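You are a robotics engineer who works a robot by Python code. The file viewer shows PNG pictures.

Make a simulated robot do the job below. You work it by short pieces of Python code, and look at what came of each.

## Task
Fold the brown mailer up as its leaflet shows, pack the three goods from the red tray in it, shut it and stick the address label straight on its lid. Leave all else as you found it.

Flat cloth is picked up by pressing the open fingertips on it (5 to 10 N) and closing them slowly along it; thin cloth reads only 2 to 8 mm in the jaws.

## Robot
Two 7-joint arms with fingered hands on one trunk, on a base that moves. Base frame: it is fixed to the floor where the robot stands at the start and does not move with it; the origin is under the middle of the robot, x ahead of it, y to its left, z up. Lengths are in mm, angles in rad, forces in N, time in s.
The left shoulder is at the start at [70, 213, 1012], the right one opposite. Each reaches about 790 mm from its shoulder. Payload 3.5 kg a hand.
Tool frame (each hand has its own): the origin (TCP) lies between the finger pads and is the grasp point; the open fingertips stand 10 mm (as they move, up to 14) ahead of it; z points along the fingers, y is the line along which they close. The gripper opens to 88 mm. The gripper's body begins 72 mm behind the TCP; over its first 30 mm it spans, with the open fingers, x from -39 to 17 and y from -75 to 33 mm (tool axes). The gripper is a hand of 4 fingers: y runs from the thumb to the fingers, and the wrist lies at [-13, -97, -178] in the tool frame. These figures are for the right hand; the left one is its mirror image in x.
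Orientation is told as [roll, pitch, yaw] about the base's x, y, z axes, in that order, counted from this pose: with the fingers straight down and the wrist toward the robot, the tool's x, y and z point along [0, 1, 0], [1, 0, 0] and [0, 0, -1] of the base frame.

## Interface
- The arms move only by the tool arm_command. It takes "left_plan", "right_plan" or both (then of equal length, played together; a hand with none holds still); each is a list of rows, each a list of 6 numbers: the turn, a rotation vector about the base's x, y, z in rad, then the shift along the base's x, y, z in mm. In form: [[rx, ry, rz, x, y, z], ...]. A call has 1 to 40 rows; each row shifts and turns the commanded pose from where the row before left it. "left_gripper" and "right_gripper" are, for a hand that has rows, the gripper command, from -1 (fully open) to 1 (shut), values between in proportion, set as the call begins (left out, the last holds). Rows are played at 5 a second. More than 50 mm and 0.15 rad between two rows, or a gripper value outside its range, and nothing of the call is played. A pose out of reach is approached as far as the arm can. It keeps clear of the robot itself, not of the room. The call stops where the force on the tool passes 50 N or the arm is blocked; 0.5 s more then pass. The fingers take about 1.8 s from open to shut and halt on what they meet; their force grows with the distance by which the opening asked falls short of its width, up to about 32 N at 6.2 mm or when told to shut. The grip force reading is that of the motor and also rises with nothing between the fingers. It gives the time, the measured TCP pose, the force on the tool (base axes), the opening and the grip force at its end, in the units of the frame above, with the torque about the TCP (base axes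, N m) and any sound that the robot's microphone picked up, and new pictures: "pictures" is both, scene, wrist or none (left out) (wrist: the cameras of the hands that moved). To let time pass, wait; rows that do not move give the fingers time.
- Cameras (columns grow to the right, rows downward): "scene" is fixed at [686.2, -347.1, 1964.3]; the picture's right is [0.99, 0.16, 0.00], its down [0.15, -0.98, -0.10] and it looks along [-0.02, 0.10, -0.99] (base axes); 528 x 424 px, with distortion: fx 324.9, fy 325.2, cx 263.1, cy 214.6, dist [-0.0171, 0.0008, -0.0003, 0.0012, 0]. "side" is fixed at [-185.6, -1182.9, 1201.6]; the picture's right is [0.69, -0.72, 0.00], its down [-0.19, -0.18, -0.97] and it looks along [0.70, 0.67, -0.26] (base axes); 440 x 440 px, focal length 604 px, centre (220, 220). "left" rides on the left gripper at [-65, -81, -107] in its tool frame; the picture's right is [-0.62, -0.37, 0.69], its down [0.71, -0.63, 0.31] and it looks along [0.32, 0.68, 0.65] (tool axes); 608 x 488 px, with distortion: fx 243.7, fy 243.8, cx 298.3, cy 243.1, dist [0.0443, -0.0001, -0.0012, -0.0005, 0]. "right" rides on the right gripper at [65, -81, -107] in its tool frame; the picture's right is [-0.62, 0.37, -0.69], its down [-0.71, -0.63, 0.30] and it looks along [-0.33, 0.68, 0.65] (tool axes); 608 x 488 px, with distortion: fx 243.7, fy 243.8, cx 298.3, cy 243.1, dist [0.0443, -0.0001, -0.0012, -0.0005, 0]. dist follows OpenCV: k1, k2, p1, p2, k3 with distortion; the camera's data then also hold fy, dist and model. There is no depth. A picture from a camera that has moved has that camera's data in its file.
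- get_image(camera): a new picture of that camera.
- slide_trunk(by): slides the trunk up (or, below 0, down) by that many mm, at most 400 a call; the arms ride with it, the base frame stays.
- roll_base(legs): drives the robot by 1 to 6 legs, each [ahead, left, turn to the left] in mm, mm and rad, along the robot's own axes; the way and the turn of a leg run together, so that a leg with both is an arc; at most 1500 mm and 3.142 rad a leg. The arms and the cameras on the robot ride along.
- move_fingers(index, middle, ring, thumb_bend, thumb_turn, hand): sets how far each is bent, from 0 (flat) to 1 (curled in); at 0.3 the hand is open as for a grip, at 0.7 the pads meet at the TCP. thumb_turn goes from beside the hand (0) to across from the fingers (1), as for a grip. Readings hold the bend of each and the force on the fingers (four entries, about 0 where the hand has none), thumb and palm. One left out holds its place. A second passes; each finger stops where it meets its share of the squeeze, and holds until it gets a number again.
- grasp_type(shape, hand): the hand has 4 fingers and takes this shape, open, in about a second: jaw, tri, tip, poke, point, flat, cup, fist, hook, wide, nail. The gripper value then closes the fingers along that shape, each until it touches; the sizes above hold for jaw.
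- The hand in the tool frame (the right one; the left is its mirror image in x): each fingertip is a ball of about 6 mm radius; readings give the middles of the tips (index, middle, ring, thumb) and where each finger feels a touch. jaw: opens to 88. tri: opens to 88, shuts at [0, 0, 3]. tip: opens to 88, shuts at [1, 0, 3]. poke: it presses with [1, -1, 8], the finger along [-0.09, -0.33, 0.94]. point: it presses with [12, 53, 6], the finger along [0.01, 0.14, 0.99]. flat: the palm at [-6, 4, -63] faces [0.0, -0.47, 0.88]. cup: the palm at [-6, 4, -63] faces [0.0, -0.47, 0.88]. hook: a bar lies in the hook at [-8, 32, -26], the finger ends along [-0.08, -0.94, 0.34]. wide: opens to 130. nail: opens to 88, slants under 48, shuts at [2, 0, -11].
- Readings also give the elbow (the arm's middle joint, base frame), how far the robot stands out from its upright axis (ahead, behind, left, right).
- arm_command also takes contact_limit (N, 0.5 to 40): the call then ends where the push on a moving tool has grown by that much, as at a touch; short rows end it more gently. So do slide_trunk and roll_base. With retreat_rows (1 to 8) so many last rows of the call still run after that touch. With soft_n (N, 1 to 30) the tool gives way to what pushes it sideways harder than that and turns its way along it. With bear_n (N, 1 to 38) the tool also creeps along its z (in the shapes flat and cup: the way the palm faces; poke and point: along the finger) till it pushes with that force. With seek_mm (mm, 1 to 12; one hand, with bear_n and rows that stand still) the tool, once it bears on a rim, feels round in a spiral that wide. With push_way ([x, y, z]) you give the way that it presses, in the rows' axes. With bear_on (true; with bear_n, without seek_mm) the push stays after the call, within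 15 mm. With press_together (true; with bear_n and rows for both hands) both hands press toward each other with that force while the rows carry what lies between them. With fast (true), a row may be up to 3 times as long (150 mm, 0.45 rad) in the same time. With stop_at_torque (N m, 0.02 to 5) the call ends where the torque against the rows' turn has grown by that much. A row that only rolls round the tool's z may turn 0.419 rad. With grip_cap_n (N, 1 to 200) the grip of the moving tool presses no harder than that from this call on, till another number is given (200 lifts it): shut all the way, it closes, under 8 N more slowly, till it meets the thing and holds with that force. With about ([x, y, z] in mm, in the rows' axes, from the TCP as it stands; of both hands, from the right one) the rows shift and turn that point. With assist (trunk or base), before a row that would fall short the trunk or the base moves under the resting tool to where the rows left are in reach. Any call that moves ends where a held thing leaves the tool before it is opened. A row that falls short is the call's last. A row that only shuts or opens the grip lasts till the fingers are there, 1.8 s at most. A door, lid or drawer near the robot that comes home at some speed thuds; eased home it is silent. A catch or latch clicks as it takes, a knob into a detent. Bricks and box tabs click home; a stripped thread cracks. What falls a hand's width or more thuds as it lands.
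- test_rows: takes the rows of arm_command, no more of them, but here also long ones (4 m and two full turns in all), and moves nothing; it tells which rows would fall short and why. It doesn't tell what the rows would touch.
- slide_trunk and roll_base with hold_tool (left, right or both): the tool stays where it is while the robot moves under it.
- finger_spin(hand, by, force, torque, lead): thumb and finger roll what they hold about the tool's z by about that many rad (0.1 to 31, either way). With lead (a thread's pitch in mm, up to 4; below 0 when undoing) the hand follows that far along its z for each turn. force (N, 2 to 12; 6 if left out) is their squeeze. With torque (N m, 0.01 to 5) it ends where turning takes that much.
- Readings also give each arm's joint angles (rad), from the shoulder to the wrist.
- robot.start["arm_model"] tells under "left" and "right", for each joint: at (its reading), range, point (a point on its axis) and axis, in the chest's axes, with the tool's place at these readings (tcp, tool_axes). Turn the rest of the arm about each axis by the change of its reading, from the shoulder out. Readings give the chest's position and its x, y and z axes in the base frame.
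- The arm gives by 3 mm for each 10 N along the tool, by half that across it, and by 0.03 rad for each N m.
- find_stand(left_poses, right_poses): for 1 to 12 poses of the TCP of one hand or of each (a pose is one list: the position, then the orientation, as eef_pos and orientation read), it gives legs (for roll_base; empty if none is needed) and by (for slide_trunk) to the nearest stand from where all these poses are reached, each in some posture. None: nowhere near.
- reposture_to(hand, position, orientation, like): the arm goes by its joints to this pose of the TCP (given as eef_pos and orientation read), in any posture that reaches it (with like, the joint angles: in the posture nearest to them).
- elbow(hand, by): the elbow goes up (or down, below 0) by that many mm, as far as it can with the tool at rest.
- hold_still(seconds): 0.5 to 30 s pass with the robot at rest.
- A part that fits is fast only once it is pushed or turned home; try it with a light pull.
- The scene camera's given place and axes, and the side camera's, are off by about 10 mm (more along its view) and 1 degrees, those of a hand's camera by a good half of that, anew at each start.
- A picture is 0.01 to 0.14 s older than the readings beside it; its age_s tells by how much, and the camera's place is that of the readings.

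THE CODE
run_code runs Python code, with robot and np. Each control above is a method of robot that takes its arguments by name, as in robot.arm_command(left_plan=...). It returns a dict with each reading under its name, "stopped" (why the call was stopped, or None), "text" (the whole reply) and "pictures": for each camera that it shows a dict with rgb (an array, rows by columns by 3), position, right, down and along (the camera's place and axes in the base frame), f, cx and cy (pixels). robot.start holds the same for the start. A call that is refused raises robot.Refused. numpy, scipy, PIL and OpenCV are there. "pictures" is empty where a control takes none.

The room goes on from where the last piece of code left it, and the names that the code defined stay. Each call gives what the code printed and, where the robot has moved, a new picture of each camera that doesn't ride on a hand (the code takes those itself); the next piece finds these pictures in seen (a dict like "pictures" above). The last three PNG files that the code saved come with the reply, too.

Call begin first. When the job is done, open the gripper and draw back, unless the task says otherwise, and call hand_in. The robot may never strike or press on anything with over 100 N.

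Request:
begin()

```text
The code runs in /workdir/runs/start0.
t: 0.0
left_eef_pos: [562.4, -17.3, 1058.9]
left_orientation: [0.001, 0.001, 0.001]
left_force: [0.5, -0.2, 0.9]
left_ft_torque: [0.02, 0.01, 0.0]
left_gripper_width: 87.5
left_gripper_force: 0.0
left_shape: jaw
left_bend: [0.3, 0.3, 0.3, 0.3, 0.97]
left_finger forces: [0.1, 0.1, 0.0, 0.1, 0.1, 0.0]
left_fingertips: [[-4.6, 49.1, 2.0], [8.7, 50.0, 2.8], [23.5, 50.4, 0.0], [-0.4, -50.2, 0.8]]
left_joint angles: [2.627, -0.171, 0.775, 1.19, 0.862, -0.674, -0.126]
left_elbow: [232.0, 140.0, 1250.8]
right_eef_pos: [313.5, -464.1, 955.5]
right_orientation: [0.003, -0.002, 0.001]
right_force: [0.3, -0.2, -0.6]
right_ft_torque: [0.0, -0.01, 0.02]
right_gripper_width: 87.4
right_gripper_force: 0.0
right_shape: jaw
right_bend: [0.3, 0.3, 0.3, 0.3, 0.97]
right_finger forces: [0.0, 0.0, 0.0, 0.1, 0.1, 0.1]
right_fingertips: [[5.6, 48.6, 2.2], [-8.8, 50.1, 2.5], [-23.2, 50.0, 0.8], [1.1, -49.7, 0.7]]
right_joint angles: [2.964, 0.101, -1.323, 2.155, -0.876, -0.44, -0.75]
right_elbow: [127.3, -272.4, 1294.7]
trunk travel left (down, up): [-575.0, 265.0]
robot x, y, heading: [1.7, -1.2, 0.002]
stands out: [626.0, 265.0, 273.0, 527.0]
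chest position: [2.7, -2.2, 1011.8]
chest axes: [[1.0, 0.0, -0.0023], [0.0, 1.0, 0.0015], [0.0023, -0.0015, 1.0]]
at 0 s; pictures: scene, side
```

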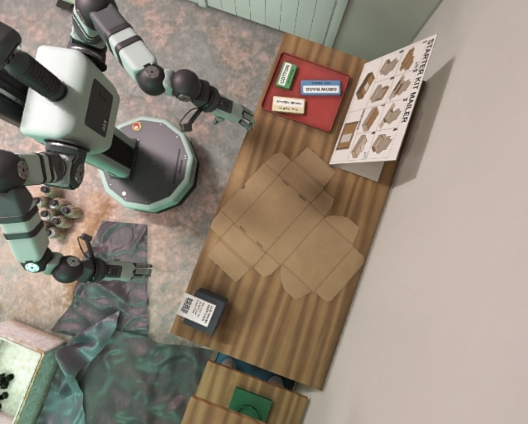

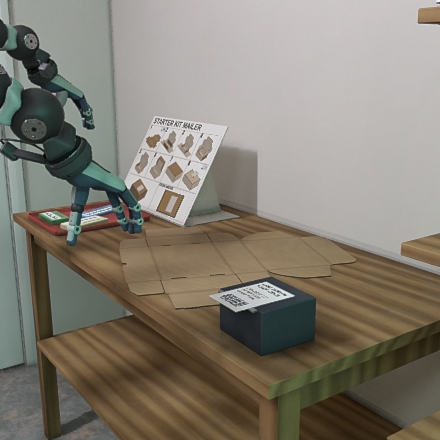

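```python
import cv2, os, time
from PIL import Image
print(robot.start.keys())
print({k:(type(v)) for k,v in robot.start.items()})
print(robot.start['arm_model'])
def save(img,name,s=1):
    im=Image.fromarray(np.asarray(img).astype(np.uint8))
    if s!=1: im=im.resize((int(im.width*s),int(im.height*s)),Image.LANCZOS)
    im.save(name)
P={}
for c in ['scene','side','left','right']:
    r=robot.get_image(camera=c)
    print(r.keys())
    p=r['pictures'][c]
    P[c]=p
    print(c,{k:v for k,v in p.items() if k!='rgb'})
save(P['scene']['rgb'],'scene.png',3)
save(P['left']['rgb'],'left.png',2)
save(P['right']['rgb'],'right.png',2)
print(os.getcwd())
```

```text
dict_keys(['stopped', 'text', 't', 'left_eef_pos', 'left_orientation', 'left_force', 'left_ft_torque', 'left_gripper_width', 'left_gripper_force', 'left_shape', 'left_bend', 'left_finger forces', 'left_fingertips', 'left_joint angles', 'left_elbow', 'right_eef_pos', 'right_orientation', 'right_force', 'right_ft_torque', 'right_gripper_width', 'right_gripper_force', 'right_shape', 'right_bend', 'right_finger forces', 'right_fingertips', 'right_joint angles', 'right_elbow', 'trunk travel left (down, up)', 'robot x, y, heading', 'stands out', 'chest position', 'chest axes', 'pictures', 'arm_model'])
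{'stopped': <class 'NoneType'>, 'text': <class 'str'>, 't': <class 'float'>, 'left_eef_pos': <class 'list'>, 'left_orientation': <class 'list'>, 'left_force': <class 'list'>, 'left_ft_torque': <class 'list'>, 'left_gripper_width': <class 'float'>, 'left_gripper_force': <class 'float'>, 'left_shape': <class 'str'>, 'left_bend': <class 'list'>, 'left_finger forces': <class 'list'>, 'left_fingertips': <class 'list'>, 'left_joint angles': <class 'list'>, 'left_elbow': <class 'list'>, 'right_eef_pos': <class 'list'>, 'right_orientation': <class 'list'>, 'right_force': <class 'list'>, 'right_ft_torque': <class 'list'>, 'right_gripper_width': <class 'float'>, 'right_gripper_force': <class 'float'>, 'right_shape': <class 'str'>, 'right_bend': <class 'list'>, 'right_finger forces': <class 'list'>, 'right_fingertips': <class 'list'>, 'right_joint angles': <class 'list'>, 'right_elbow': <class 'list'>, 'trunk travel left (down, up)': <class 'list'>, 'robot x, y, heading': <class 'list'>, 'stands out': <class 'list'>, 'chest position': <class 'list'>, 'chest axes': <class 'list'>, 'pictures': <class 'dict'>, 'arm_model': <class 'dict'>}
{'left': {'at': [2.62585, -0.17069, 0.77475, 1.19101, 0.86272, -0.6737, -0.12479], 'range': [[-1.15192, 2.96706], [-0.40143, 2.56563], [-2.56563, 2.56563], [0.03491, 2.51327], [-1.46608, 1.46608], [-2.00713, 2.00713], [-3.00197, 3.00197]], 'point': [[67.7, 146.9, 0.1], [67.7, 214.4, 0.0], [110.6, 199.5, 76.0], [226.9, 144.7, 240.3], [389.7, -8.3, 245.4], [459.5, -2.7, 227.4], [492.8, -2.8, 183.6]], 'axis': [[0.0, -1.0, 0.0015], [-0.871, 0.0007, 0.4912], [-0.4841, 0.1686, -0.8586], [0.6689, 0.7039, -0.2389], [0.2405, 0.0992, 0.9656], [0.0992, -0.9921, 0.0772], [-0.6046, 0.0016, 0.7965]], 'slides': [False, False, False, False, False, False, False], 'tcp':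 [557.0, -15.6, 49.9], 'tool_axes': [[0.0, 1.0, -0.0019], [1.0, 0.0, 0.0035], [0.0035, -0.0019, -1.0]]}, 'right': {'at': [2.96322, 0.10088, -1.32226, 2.15601, -0.8765, -0.43965, -0.74997], 'range': [[-1.15192, 2.96706], [-0.40143, 2.56563], [-2.56563, 2.56563], [0.03491, 2.51327], [-1.46608, 1.46608], [-2.00713, 2.00713], [-3.00197, 3.00197]], 'point': [[67.7, -143.9, 0.5], [67.7, -211.4, 0.6], [83.1, -220.1, 87.4], [125.7, -268.5, 285.7], [153.7, -452.4, 161.8], [211.2, -473.4, 123.3], [244.4, -473.5, 79.5]], 'axis': [[0.0, -1.0, 0.0015], [0.9845, -0.0003, -0.1753], [0.1744, -0.0992, 0.9797], [0.9586, 0.2445, -0.1459], [-0.2697, 0.6156, -0.7405], [-0.5432, -0.7322, -0.4109], [0.6048, -0.0018, -0.7964]], 'slides': [False, False, False, False, False, False, False], 'tcp': [308.7, -461.2, -54.2], 'tool_axes': [[0.0005, 1.0, -0.0019], [1.0, -0.0004, 0.0037], [0.0037, -0.0019, -1.0]]}}
dict_keys(['stopped', 'text', 'taken', 'pictures'])
scene {'position': array([ 686.2, -347.1, 1964.3]), 'right': array([0.9878, 0.1558, 0.    ]), 'down': array([ 0.155 , -0.9827, -0.1012]), 'along': array([-0.0158,  0.0999, -0.9949]), 'f': 324.9, 'cx': 263.1, 'cy': 214.6, 'fy': 325.2, 'dist': array([-0.0171,  0.0008, -0.0003,  0.0012,  0.    ]), 'model': 'radial', 'age_s': 0.079}
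dict_keys(['stopped', 'text', 'taken', 'pictures'])
side {'position': array([ -185.6, -1182.9,  1201.6]), 'right': array([ 0.6909, -0.7229,  0.    ]), 'down': array([-0.1873, -0.179 , -0.9659]), 'along': array([ 0.6983,  0.6673, -0.259 ]), 'f': 604.4, 'cx': 220.0, 'cy': 220.0, 'age_s': 0.107}
dict_keys(['stopped', 'text', 'taken', 'pictures'])
left {'position': array([ 481.6,  -85.6, 1165.2]), 'right': array([-0.3688, -0.6183, -0.694 ]), 'down': array([-0.6298,  0.7153, -0.3026]), 'along': array([ 0.6836,  0.3256, -0.6532]), 'f': 243.7, 'cx': 298.3, 'cy': 243.1, 'fy': 243.8, 'dist': array([ 0.0443, -0.0001, -0.0012, -0.0005,  0.    ]), 'model': 'radial', 'age_s': 0.017}
dict_keys(['stopped', 'text', 'taken', 'pictures'])
right {'position': array([ 231.4, -398.8, 1061.1]), 'right': array([ 0.368 , -0.6209,  0.6922]), 'down': array([-0.6315, -0.7132, -0.304 ]), 'along': array([ 0.6824, -0.3252, -0.6546]), 'f': 243.7, 'cx': 298.3, 'cy': 243.1, 'fy': 243.8, 'dist': array([ 0.0443, -0.0001, -0.0012, -0.0005,  0.    ]), 'model': 'radial', 'age_s': 0.032}
/workdir/runs/start0
at 0 s; pictures: scene.png, left.png, right.png
```

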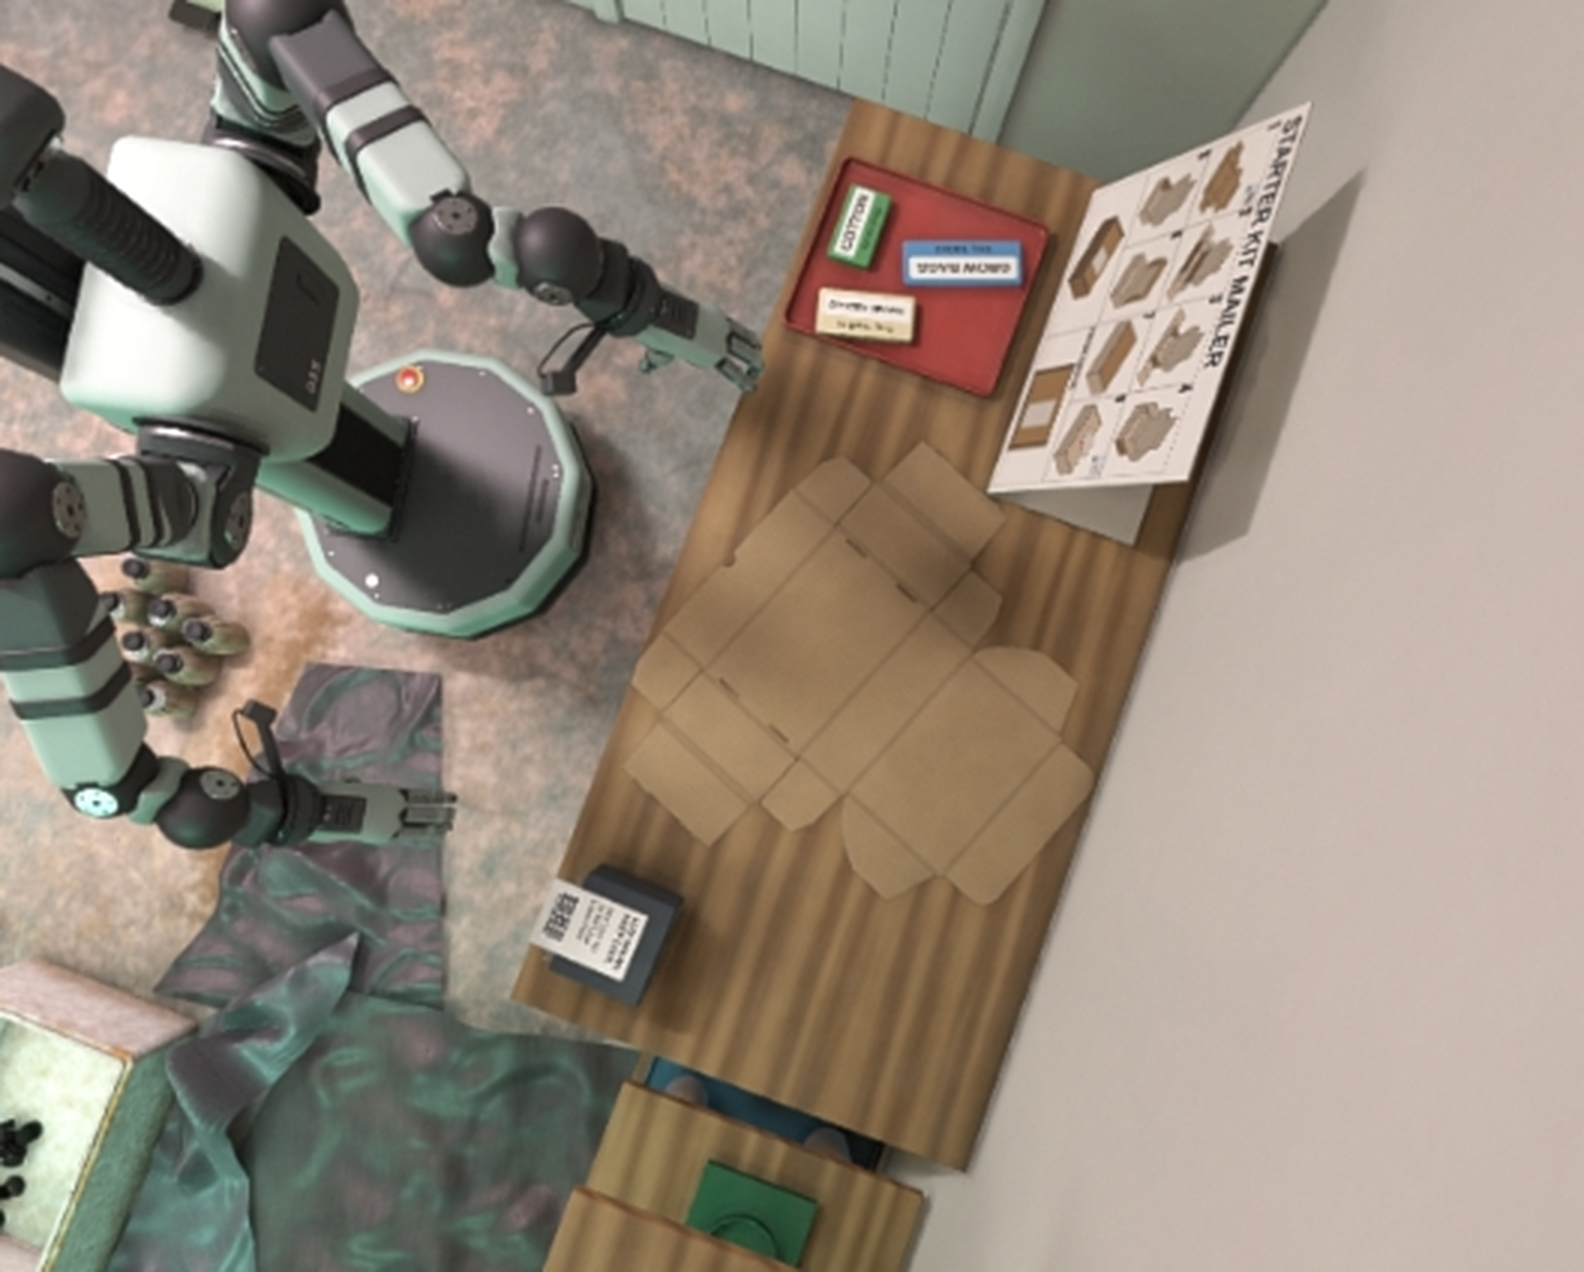

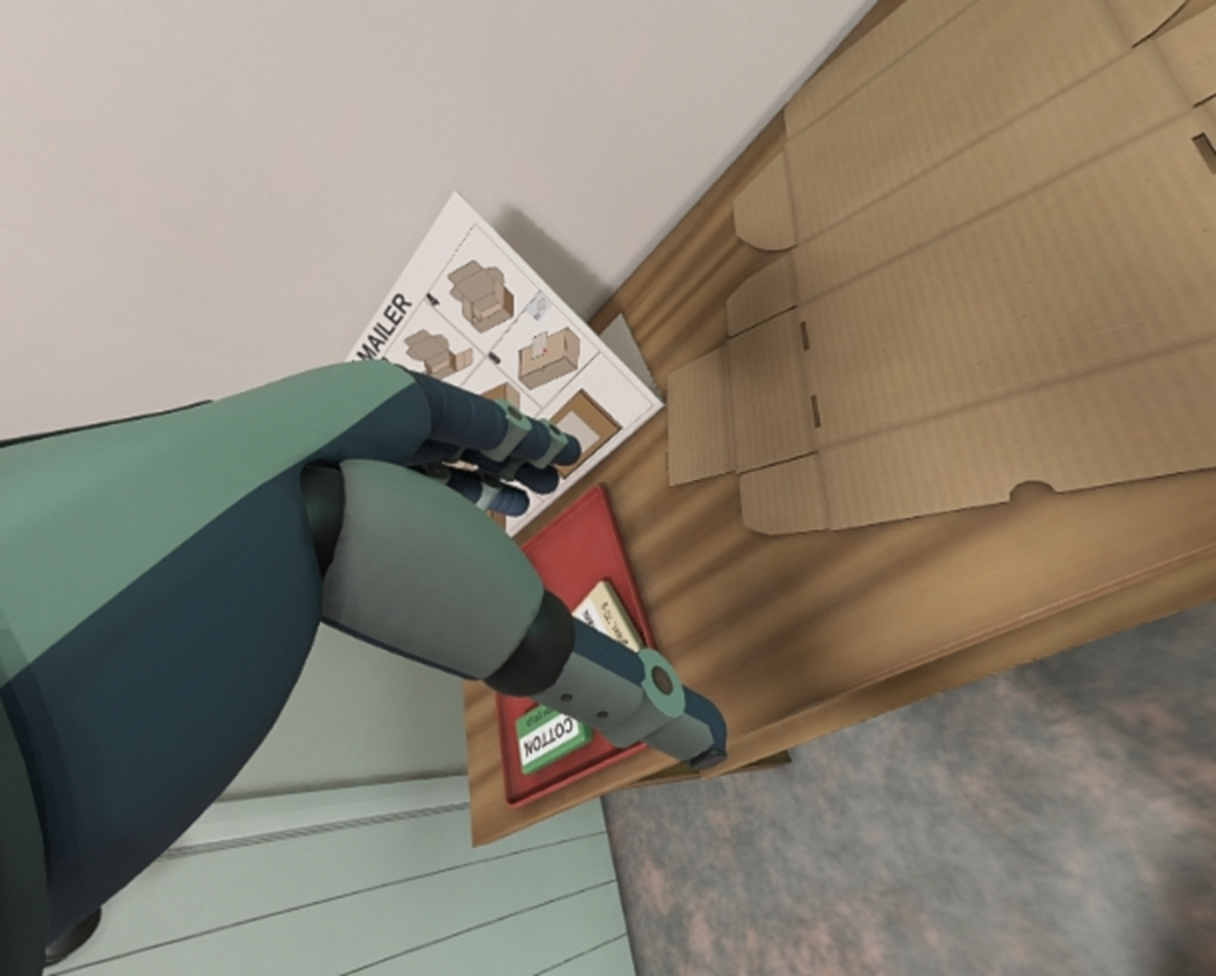

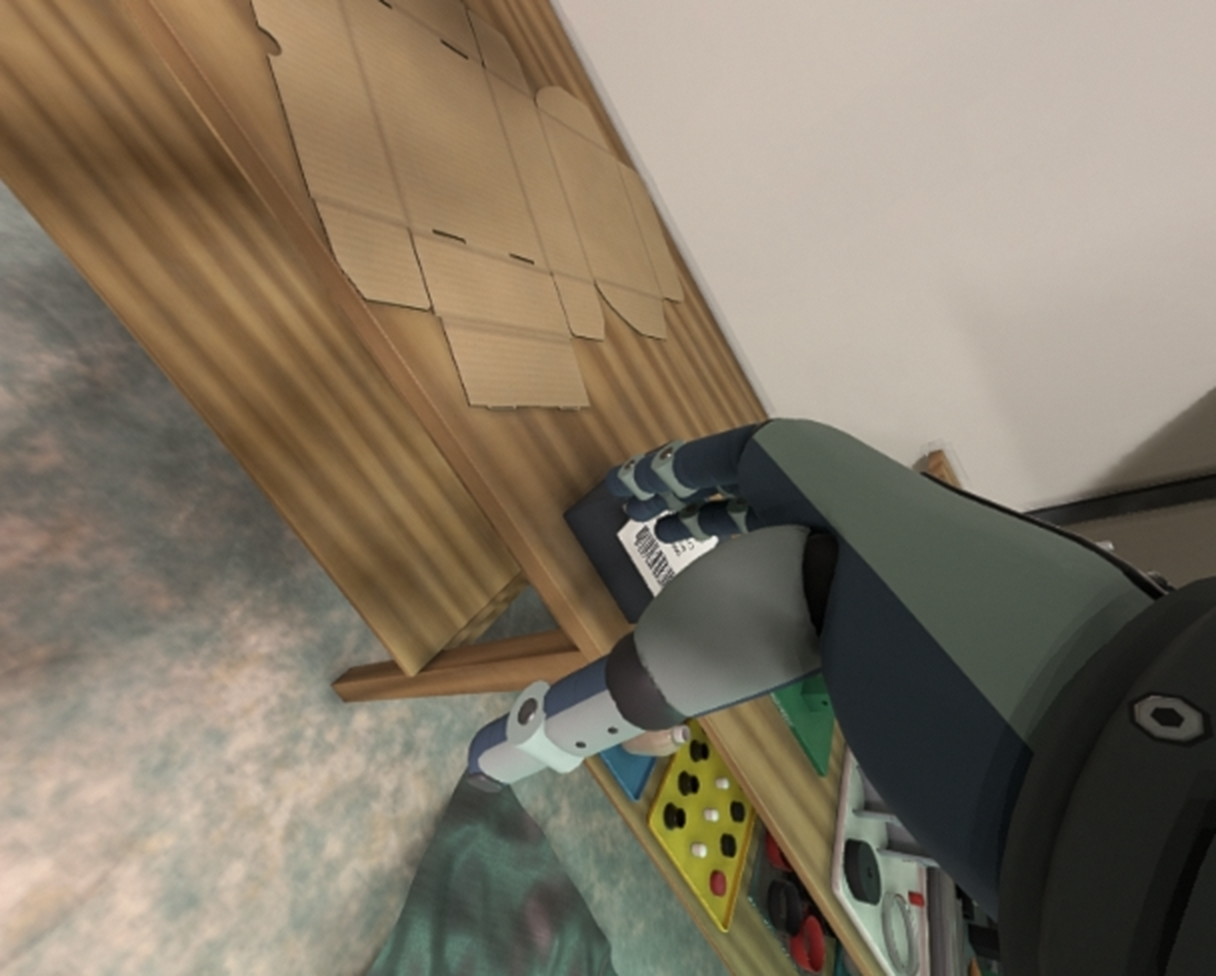

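```python
from scipy.spatial.transform import Rotation as Rot
np.set_printoptions(precision=3,suppress=True,linewidth=160)
A=np.array
def Kd(p):
    K=A([[p['f'],0,p['cx']],[0,p.get('fy',p['f']),p['cy']],[0,0,1.]])
    return K,A(p.get('dist',np.zeros(5)),float)
def Rc(p): return np.stack([p['right'],p['down'],p['along']],1)
def ray(p,uv):
    K,d=Kd(p)
    n=cv2.undistortPointsIter(A(uv,float).reshape(-1,1,2),K,d,None,None,(3,50,1e-9)).reshape(-1,2)
    v=(Rc(p)@np.c_[n,np.ones(len(n))].T).T
    v/=np.linalg.norm(v,axis=1)[:,None]
    return v
def onz(p,uv,z):
    v=ray(p,uv); o=A(p['position'])
    return (o+v*((z-o[2])/v[:,2])[:,None]).squeeze()
def proj(p,X):
    X=A(X,float).reshape(-1,3); K,d=Kd(p)
    c=(X-A(p['position']))@Rc(p)
    uv,_=cv2.projectPoints(c,np.zeros(3),np.zeros(3),K,d)
    return uv.reshape(-1,2).squeeze()
def tri(obs):
    M=np.zeros((3,3));b=np.zeros(3)
    for p,uv in obs:
        v=ray(p,uv)[0];Q=np.eye(3)-np.outer(v,v);M+=Q;b+=Q@A(p['position'])
    X=np.linalg.solve(M,b)
    return X,[np.round(proj(p,X)-A(uv),1) for p,uv in obs]
S=P['scene'];L=P['left'];R_=P['right']
print('notch',tri([(S,(731/3,563/3)),(L,(1033/2,484/2)),(R_,(280/2,43/2))]))
print('inner right corner',tri([(S,(709/3,846/3)),(R_,(590/2,407/2))]))
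print('inner right corner2',tri([(S,(626/3,769/3)),(R_,(470/2,405/2))]))
print('inner left corner',tri([(S,(923/3,441/3)),(L,(669/2,486/2))]))
print('leaflet top right',tri([(S,(1187/3,480/3)),(L,(456/2,191/2)),(P['side'],(229,126))]))
print('leaflet bot right',tri([(S,(989/3,492/3)),(L,(663/2,403/2))]))
print('leaflet top left',tri([(S,(1311/3,102/3)),(P['side'],(154,117))]))
print('table corner',tri([(S,(512/3,997/3)),(P['side'],(272,385))]))
save(P['side']['rgb'],'side.png',3)
```

```text
notch (array([ 588.584, -149.796,  772.307]), [array([1.8, 3.1]), array([4.3, 5.4]), array([-5. , -9.5])])
inner right corner (array([ 608.321, -490.548,  764.011]), [array([-0.5,  1.4]), array([-1.8, -2.1])])
inner right corner2 (array([ 493.67 , -413.062,  764.077]), [array([-0.2,  0.9]), array([-1.7, -1.7])])
inner left corner (array([790.662,  35.873, 796.332]), [array([-0.4,  2. ]), array([-3.,  2.])])
leaflet top right (array([1036.387,  -42.811, 1027.456]), [array([0.8, 3.7]), array([0.6, 4.9]), array([-1.7, -2.4])])
leaflet bot right (array([879.005, -14.506, 794.76 ]), [array([-0.6,  2. ]), array([-2.9,  1.8])])
leaflet top left (array([1128.438,  390.179, 1012.707]), [array([1.7, 2.4]), array([-2.7, -0.5])])
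table corner (array([ 408.079, -706.071,  758.336]), [array([1. , 1.9]), array([-5.3,  0.2])])
at 0 s; pictures: side.png
```

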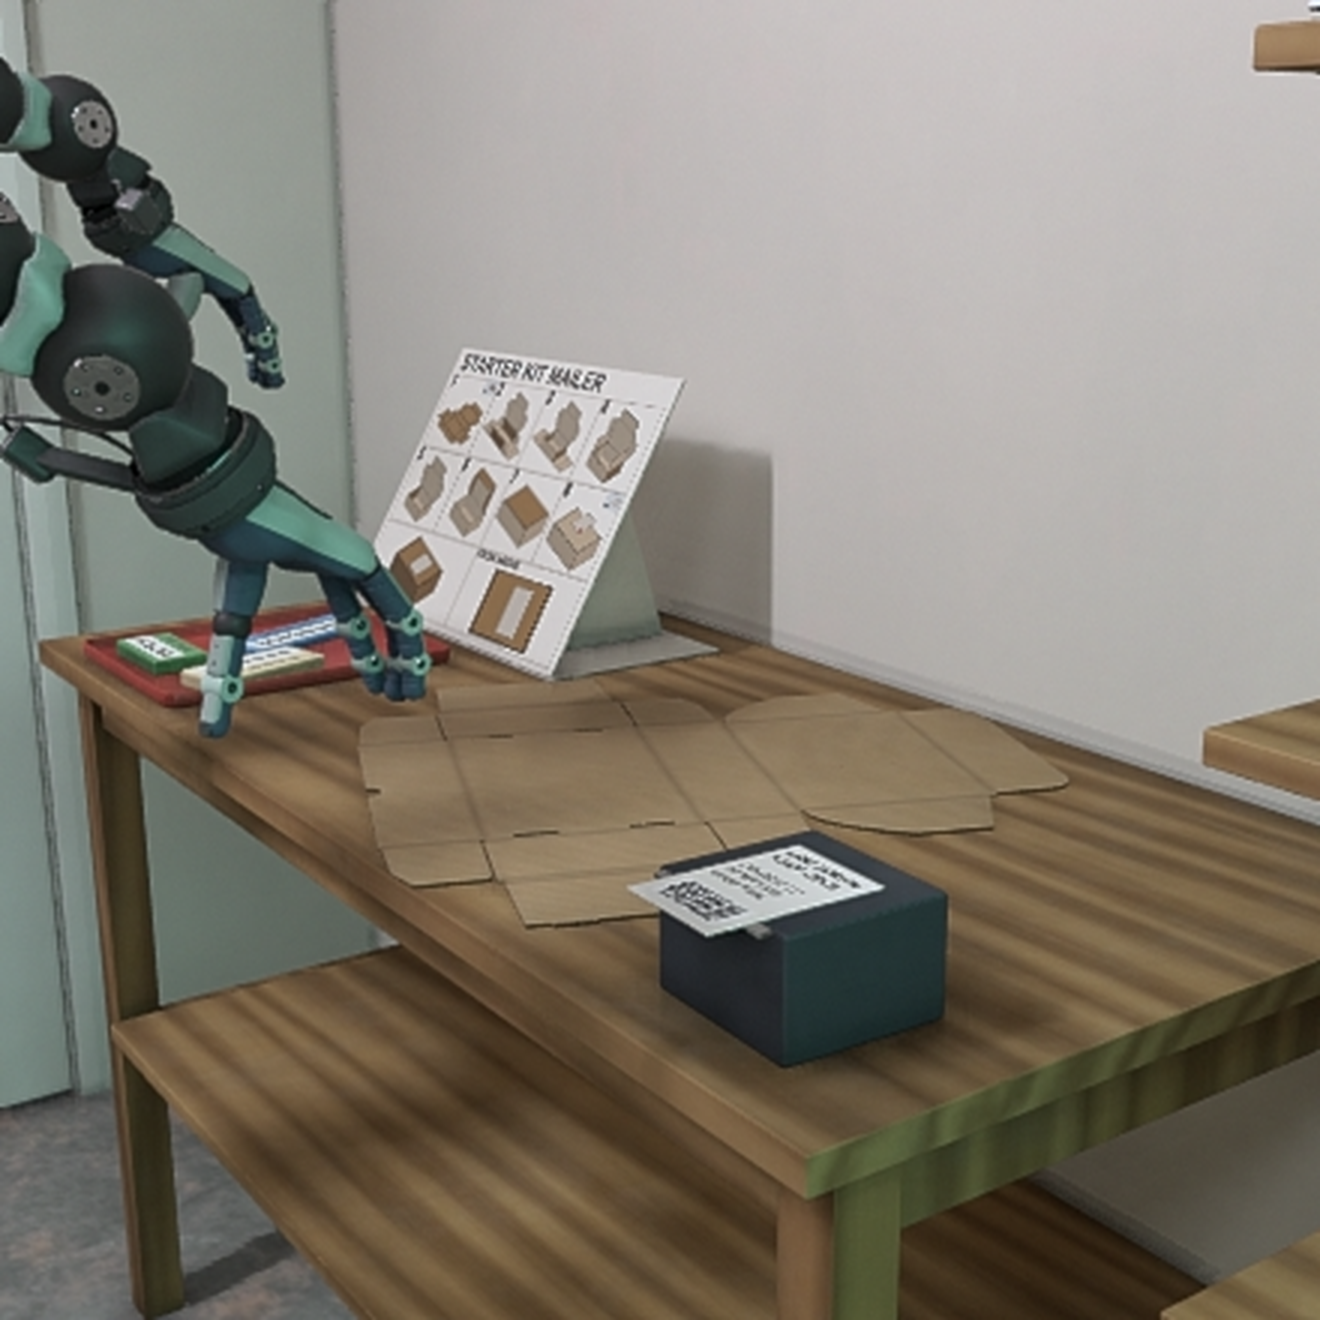

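```python
R0=A([[0,1,0],[1,0,0],[0,0,-1.]])
def rpy2R(o): return Rot.from_euler('xyz',o).as_matrix()@R0
def R2rpy(R): return Rot.from_matrix(R@R0.T).as_euler('xyz')
ST=dict(robot.start)
def upd(r):
    for k,v in r.items():
        if k!='pictures': ST[k]=v
    return r
def pose(h): return A(ST[h+'_eef_pos'],float),rpy2R(ST[h+'_orientation'])
def brief(r=None,hs=('left','right')):
    r=r or ST
    if r.get('stopped'): print('STOPPED:',r['stopped'])
    for h in hs:
        if h+'_eef_pos' in r: print(h,'pos',r[h+'_eef_pos'],'ori',r[h+'_orientation'],'F',r[h+'_force'],'w',r[h+'_gripper_width'],'gf',r[h+'_gripper_force'],'ff',r.get(h+'_finger forces'))
    for k in r:
        if 'sound' in k or 'heard' in k: print(k,r[k])
def rows_between(p0,Ra,p1,Rb,step=40,ang=0.12,n=None):
    rv=Rot.from_matrix(Rb@Ra.T).as_rotvec(); d=A(p1)-A(p0)
    if n is None: n=max(1,int(np.ceil(np.linalg.norm(d)/step)),int(np.ceil(np.linalg.norm(rv)/ang)))
    return [list(map(float,np.r_[rv/n,d/n]))]*n
def asR(o,R):
    if o is None: return R
    o=A(o,float)
    return o if o.shape==(3,3) else rpy2R(o)
def plan(h,p=None,o=None,**k):
    p0,Ra=pose(h)
    return rows_between(p0,Ra,p0 if p is None else A(p,float),asR(o,Ra),**k)
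def test(h,p=None,o=None):
    r=robot.test_rows(**{h+'_plan':plan(h,p,o)}); print(r['text']); return r
def go(h,p=None,o=None,step=40,ang=0.12,g=None,quiet=False,**k):
    rows=plan(h,p,o,step=step,ang=ang)
    for i in range(0,len(rows),40):
        kw={h+'_plan':rows[i:i+40]}
        if g is not None: kw[h+'_gripper']=g
        r=upd(robot.arm_command(**kw,**k))
        if r['stopped']: break
    if not quiet or r['stopped']: brief(r,(h,))
    return r
def pic(c): 
    p=robot.get_image(camera=c)['pictures'][c]; P[c]=p; return p
t=test('left',[760,260,1000],[0,0,0.9])
print(t)
```

```text
left hand would fall short: row 7, 8, 9 (row 7: the arm is stretched; short by 5.0 mm and 0.017 rad; no clear posture reaches the last pose from here; it does with the base 100.0 mm ahead and 0.0 to the left; with assist the robot looks for a place from which the rows are in reach)
left fingertips at the last pose, as now bent (base frame): [[793.0, 295.0, 999.0], [783.0, 304.0, 998.0], [772.0, 313.0, 1001.0], [727.0, 220.0, 1000.0]]
{'stopped': None, 'text': 'left hand would fall short: row 7, 8, 9 (row 7: the arm is stretched; short by 5.0 mm and 0.017 rad; no clear posture reaches the last pose from here; it does with the base 100.0 mm ahead and 0.0 to the left; with assist the robot looks for a place from which the rows are in reach)\nleft fingertips at the last pose, as now bent (base frame): [[793.0, 295.0, 999.0], [783.0, 304.0, 998.0], [772.0, 313.0, 1001.0], [727.0, 220.0, 1000.0]]', 'left hand would fall short': 'row 7, 8, 9 (row 7: the arm is stretched; short by 5.0 mm and 0.017 rad; no clear posture reaches the last pose from here; it does with the base 100.0 mm ahead and 0.0 to the left; with assist the robot looks for a place from which the rows are in reach)', 'left fingertips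 at the last pose, as now bent (base frame)': [[793.0, 295.0, 999.0], [783.0, 304.0, 998.0], [772.0, 313.0, 1001.0], [727.0, 220.0, 1000.0]], 'pictures': {}}
at 0 s; pictures: scene, side
```

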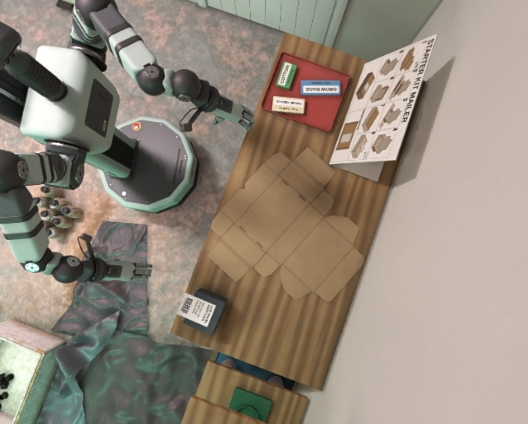

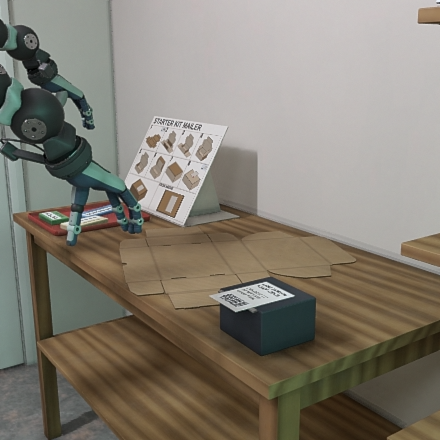

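```python
c=onz(S,A([(512,997),(855,98),(967,1172),(1187,560)])/3,765);print(c)
e=c[1]-c[0];print(np.arctan2(e[1],e[0])-np.pi/2,np.linalg.norm(e),np.linalg.norm(c[2]-c[0]))
n=A([e[1],-e[0],0])/np.linalg.norm(e);print('dist of edge from origin',c[0]@n)
r=upd(robot.roll_base(legs=[[150,-20,-0.2]]))
print(r['text'])
```

```text
[[ 404.913 -698.295  765.   ]
 [ 639.664  500.295  765.   ]
 [ 970.918 -811.578  765.   ]
 [1141.605  -45.412  765.   ]]
-0.1934073325865706 1221.362191820952 577.2298951757907
dist of edge from origin 531.5785066174909
t: 2.1
left_eef_pos: [691.9, -164.6, 1058.9]
left_orientation: [0.001, 0.003, -0.199]
left_force: [-0.1, 0.0, -0.2]
left_ft_torque: [0.0, -0.03, 0.0]
left_gripper_width: 87.5
left_gripper_force: 0.1
left_shape: jaw
left_bend: [0.3, 0.3, 0.3, 0.3, 0.97]
left_finger forces: [0.0, 0.1, 0.1, 0.0, 0.0, 0.0]
left_fingertips: [[-4.6, 49.1, 2.0], [8.7, 50.0, 2.8], [23.5, 50.4, 0.0], [-0.4, -50.2, 0.8]]
left_joint angles: [2.627, -0.171, 0.775, 1.192, 0.864, -0.675, -0.126]
left_elbow: [401.0, 59.0, 1252.1]
right_eef_pos: [360.2, -552.2, 956.2]
right_orientation: [0.002, 0.001, -0.202]
right_force: [0.6, -0.2, 0.2]
right_ft_torque: [0.02, -0.01, -0.03]
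right_gripper_width: 87.4
right_gripper_force: 0.0
right_shape: jaw
right_bend: [0.3, 0.3, 0.3, 0.3, 0.97]
right_finger forces: [0.0, 0.1, 0.0, 0.0, 0.0, 0.0]
right_fingertips: [[5.6, 48.6, 2.2], [-8.8, 50.1, 2.5], [-23.2, 50.0, 0.8], [1.1, -49.7, 0.7]]
right_joint angles: [2.964, 0.101, -1.323, 2.155, -0.876, -0.442, -0.749]
right_elbow: [217.4, -324.6, 1297.1]
trunk travel left (down, up): [-575.0, 265.0]
robot x, y, heading: [143.2, -37.1, -0.2]
stands out: [625.0, 265.0, 273.0, 528.0]
chest position: [147.7, -35.6, 1011.0]
chest axes: [[0.98, -0.199, -0.0021], [0.199, 0.98, 0.0014], [0.0018, -0.0018, 1.0]]
at 2 s; pictures: scene, side
```

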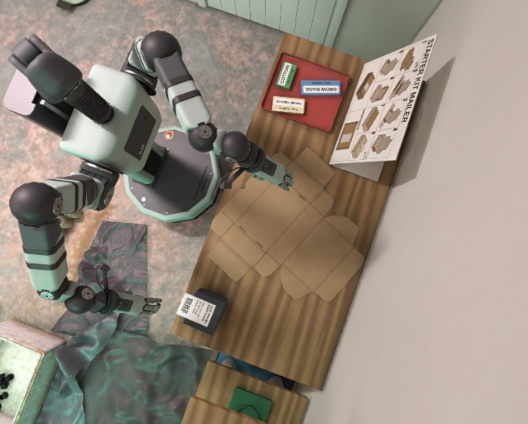

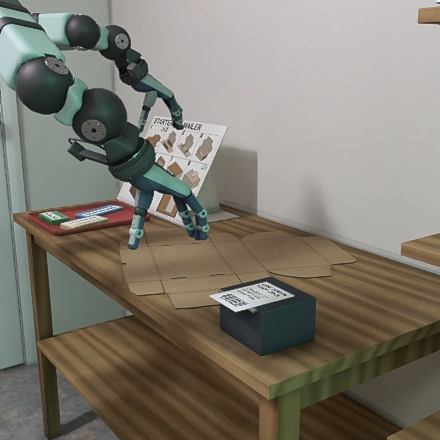

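```python
def test(h,p=None,o=None):
    r=robot.test_rows(**{h+'_plan':plan(h,p,o)}); print(r['text'].split('\n')[0]); return 'fall short' not in r['text'] or 'no row' in r['text']
test('left',[840,260,1000],[0,-0.3,0.5])
go('left',[840,260,1000],[0,-0.3,0.5])
p=pic('left');save(p['rgb'],'left.png',2.5)
```

```text
every row is in reach
left pos [841.2, 262.3, 1001.4] ori [0.003, -0.301, 0.499] F [-0.9, 0.1, 0.6] w 87.5 gf 0.0 ff [0.0, 0.0, 0.0, 0.0, 0.1, 0.1]
at 6 s; pictures: scene, side, left.png
```

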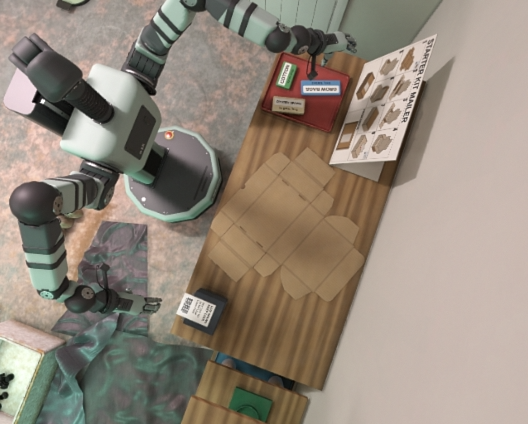

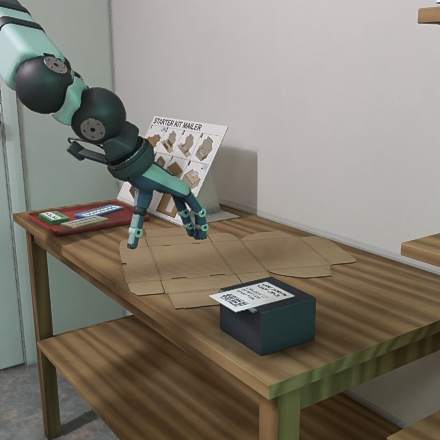

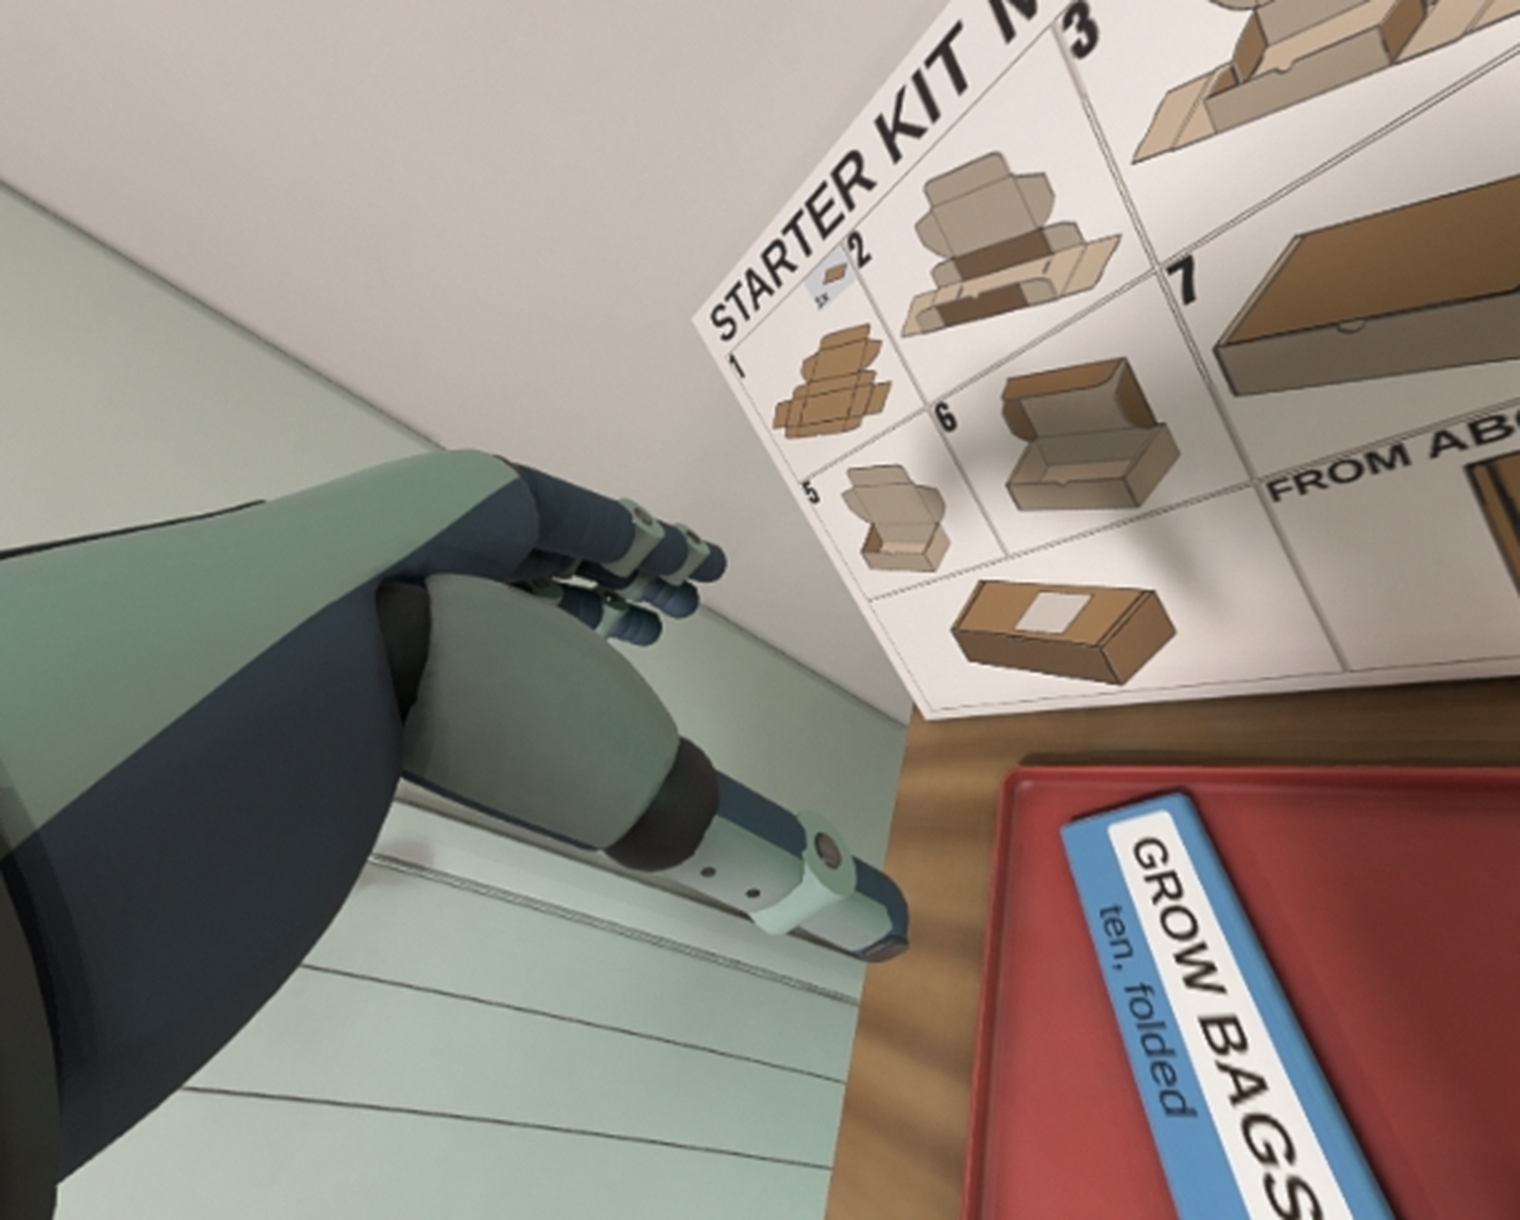

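```python
LF=[P['left']]
go('left',[880,250,1020],[0,-0.3,0.1]); LF.append(pic('left'))
go('left',[870,110,1020],[0,-0.3,0.0]); LF.append(pic('left'))
def rect(p,o,ex,ey,w,h,s=2):
    u,v=np.meshgrid(np.arange(int(w*s))/s,np.arange(int(h*s))/s)
    X=A(o)+u[...,None]*A(ex)+v[...,None]*A(ey)
    c=(X-A(p['position']))@Rc(p)
    K,d=Kd(p)
    z=np.where(c[...,2]>1,c[...,2],np.nan)
    x=c[...,0]/z;y=c[...,1]/z;r2=x*x+y*y
    f=1+d[0]*r2+d[1]*r2*r2
    xd=x*f+2*d[2]*x*y+d[3]*(r2+2*x*x);yd=y*f+d[2]*(r2+2*y*y)+2*d[3]*x*y
    mx=np.where(r2<6,K[0,0]*xd+K[0,2],-10);my=np.where(r2<6,K[1,1]*yd+K[1,2],-10)
    return cv2.remap(np.ascontiguousarray(p['rgb']),np.nan_to_num(mx,nan=-10).astype(np.float32),np.nan_to_num(my,nan=-10).astype(np.float32),cv2.INTER_CUBIC)
TL=A([1120,390,1015.]);TR=A([1036,-40,1015.]);BR=A([885,-12,770.])
ex=(TR-TL)/np.linalg.norm(TR-TL);ey=BR-TR;ey-=ex*(ey@ex);ey/=np.linalg.norm(ey)
for i in (1,2): save(rect(LF[i],TL-ex*20-ey*20,ex,ey,480,340,3),f'lf{i}.png')
```

```text
left pos [877.8, 250.1, 1019.4] ori [0.002, -0.297, 0.095] F [0.4, -0.5, 0.2] w 87.5 gf 0.1 ff [0.0, 0.0, 0.1, 0.0, 0.0, 0.1]
left pos [869.8, 108.9, 1020.2] ori [-0.002, -0.307, 0.003] F [-0.4, 0.0, 0.1] w 87.5 gf 0.1 ff [0.0, 0.1, 0.0, 0.1, 0.0, 0.0]
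at 8 s; pictures: scene, side, lf1.png, lf2.png
```

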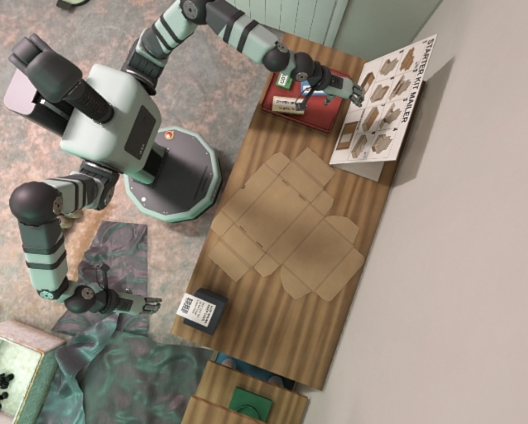

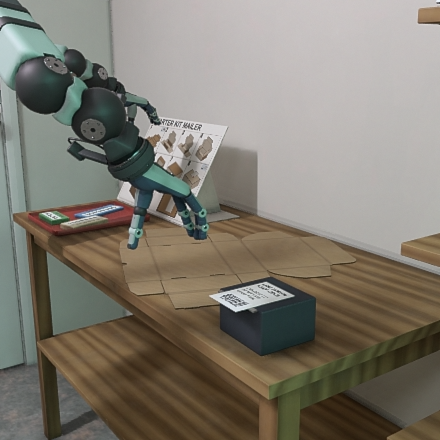

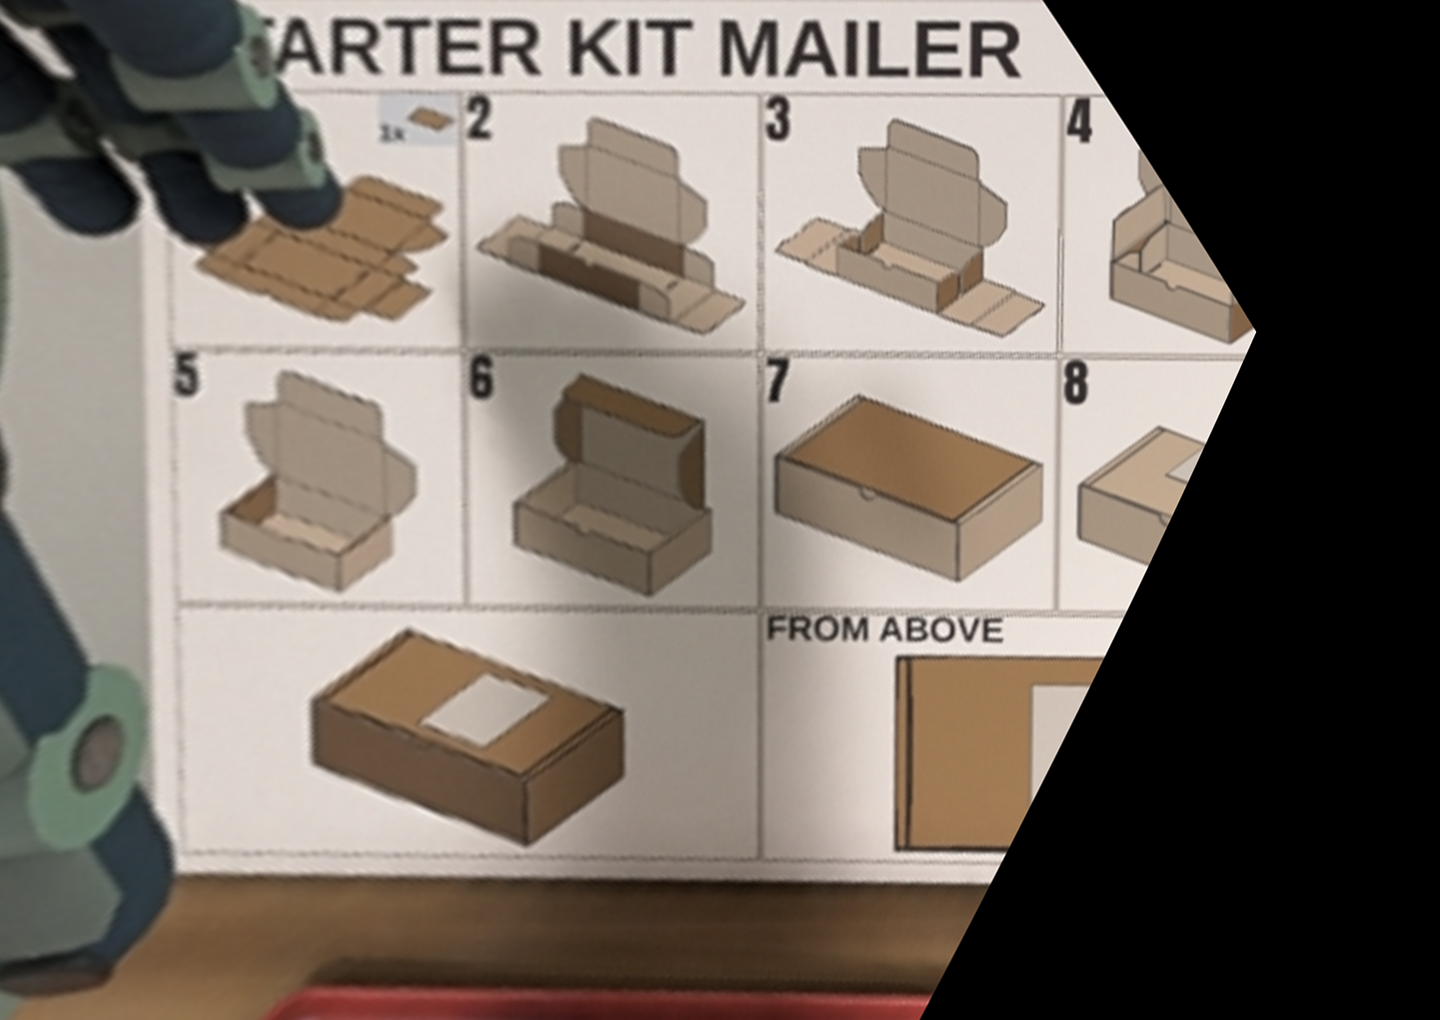

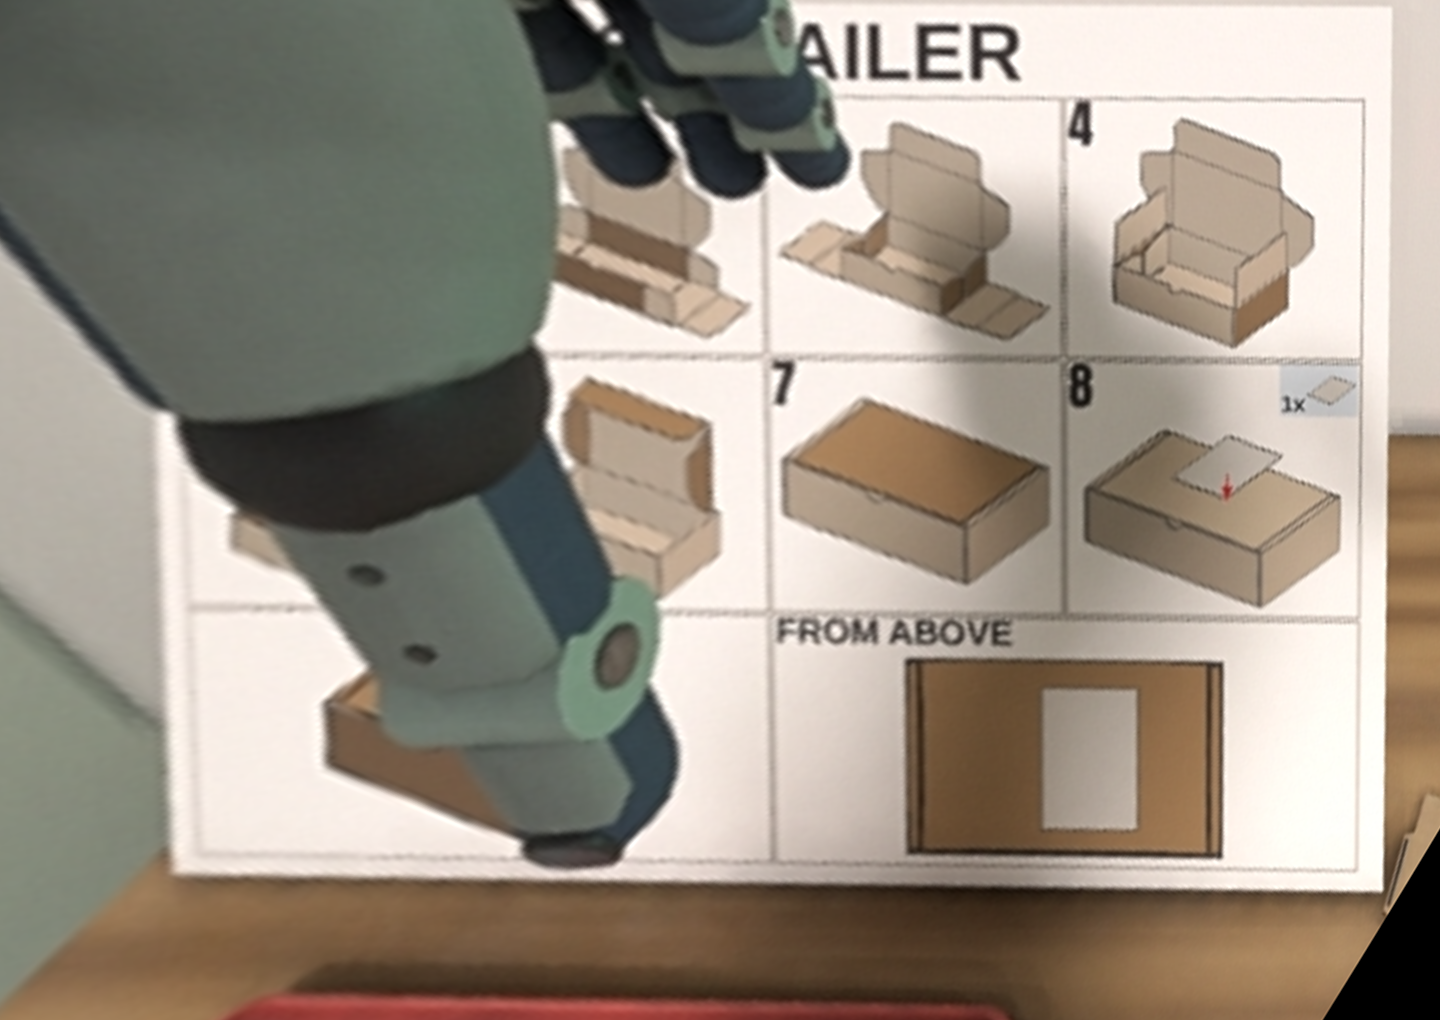

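```python
VL=[]
for p_,o_ in [([720,-60,1020],[0,0.2,-0.3]),([700,-150,960],[0,0.3,-0.5]),([760,-250,980],[0,0.2,-0.7]),([640,-230,950],[0,0.3,-0.6])]:
    if test('left',p_,o_):
        go('left',p_,o_); VL.append(pic('left'))
def top(p,z=767,x0=440,x1=1100,y0=-660,y1=100,s=1.6):
    # picture: up = +x, right = -y
    return rect(p,[x1,y1,z],[0,-1,0],[-1,0,0],y1-y0,x1-x0,s)
for i in range(3): save(top(VL[i]),f'v{i}.png')
```

```text
every row is in reach
left pos [720.7, -61.3, 1019.4] ori [0.005, 0.2, -0.3] F [-0.3, 0.3, 0.3] w 87.8 gf 0.0 ff [0.0, 0.1, 0.0, 0.1, 0.1, 0.1]
every row is in reach
left pos [700.6, -149.4, 963.2] ori [-0.006, 0.308, -0.501] F [-0.2, -0.1, 0.1] w 87.8 gf 0.1 ff [0.1, 0.1, 0.0, 0.1, 0.0, 0.1]
left hand would fall short: row 2, 3 (row 2: the arm would meet the robot's body; short by 15.0 mm and 0.035 rad; no clear posture reaches the last pose from here; it does with the base 100.0 mm ahead and 0.0 to the left; it does with the tool turned by [0.035, -0.524, -0.07] rad about the base axes; with assist the robot looks for a place from which the rows are in reach)
every row is in reach
left pos [640.0, -230.4, 948.4] ori [0.003, 0.302, -0.597] F [0.1, 0.0, 0.0] w 87.8 gf 0.1 ff [0.0, 0.0, 0.0, 0.0, 0.0, 0.0]
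at 13 s; pictures: scene, side, v0.png, v1.png, v2.png
```

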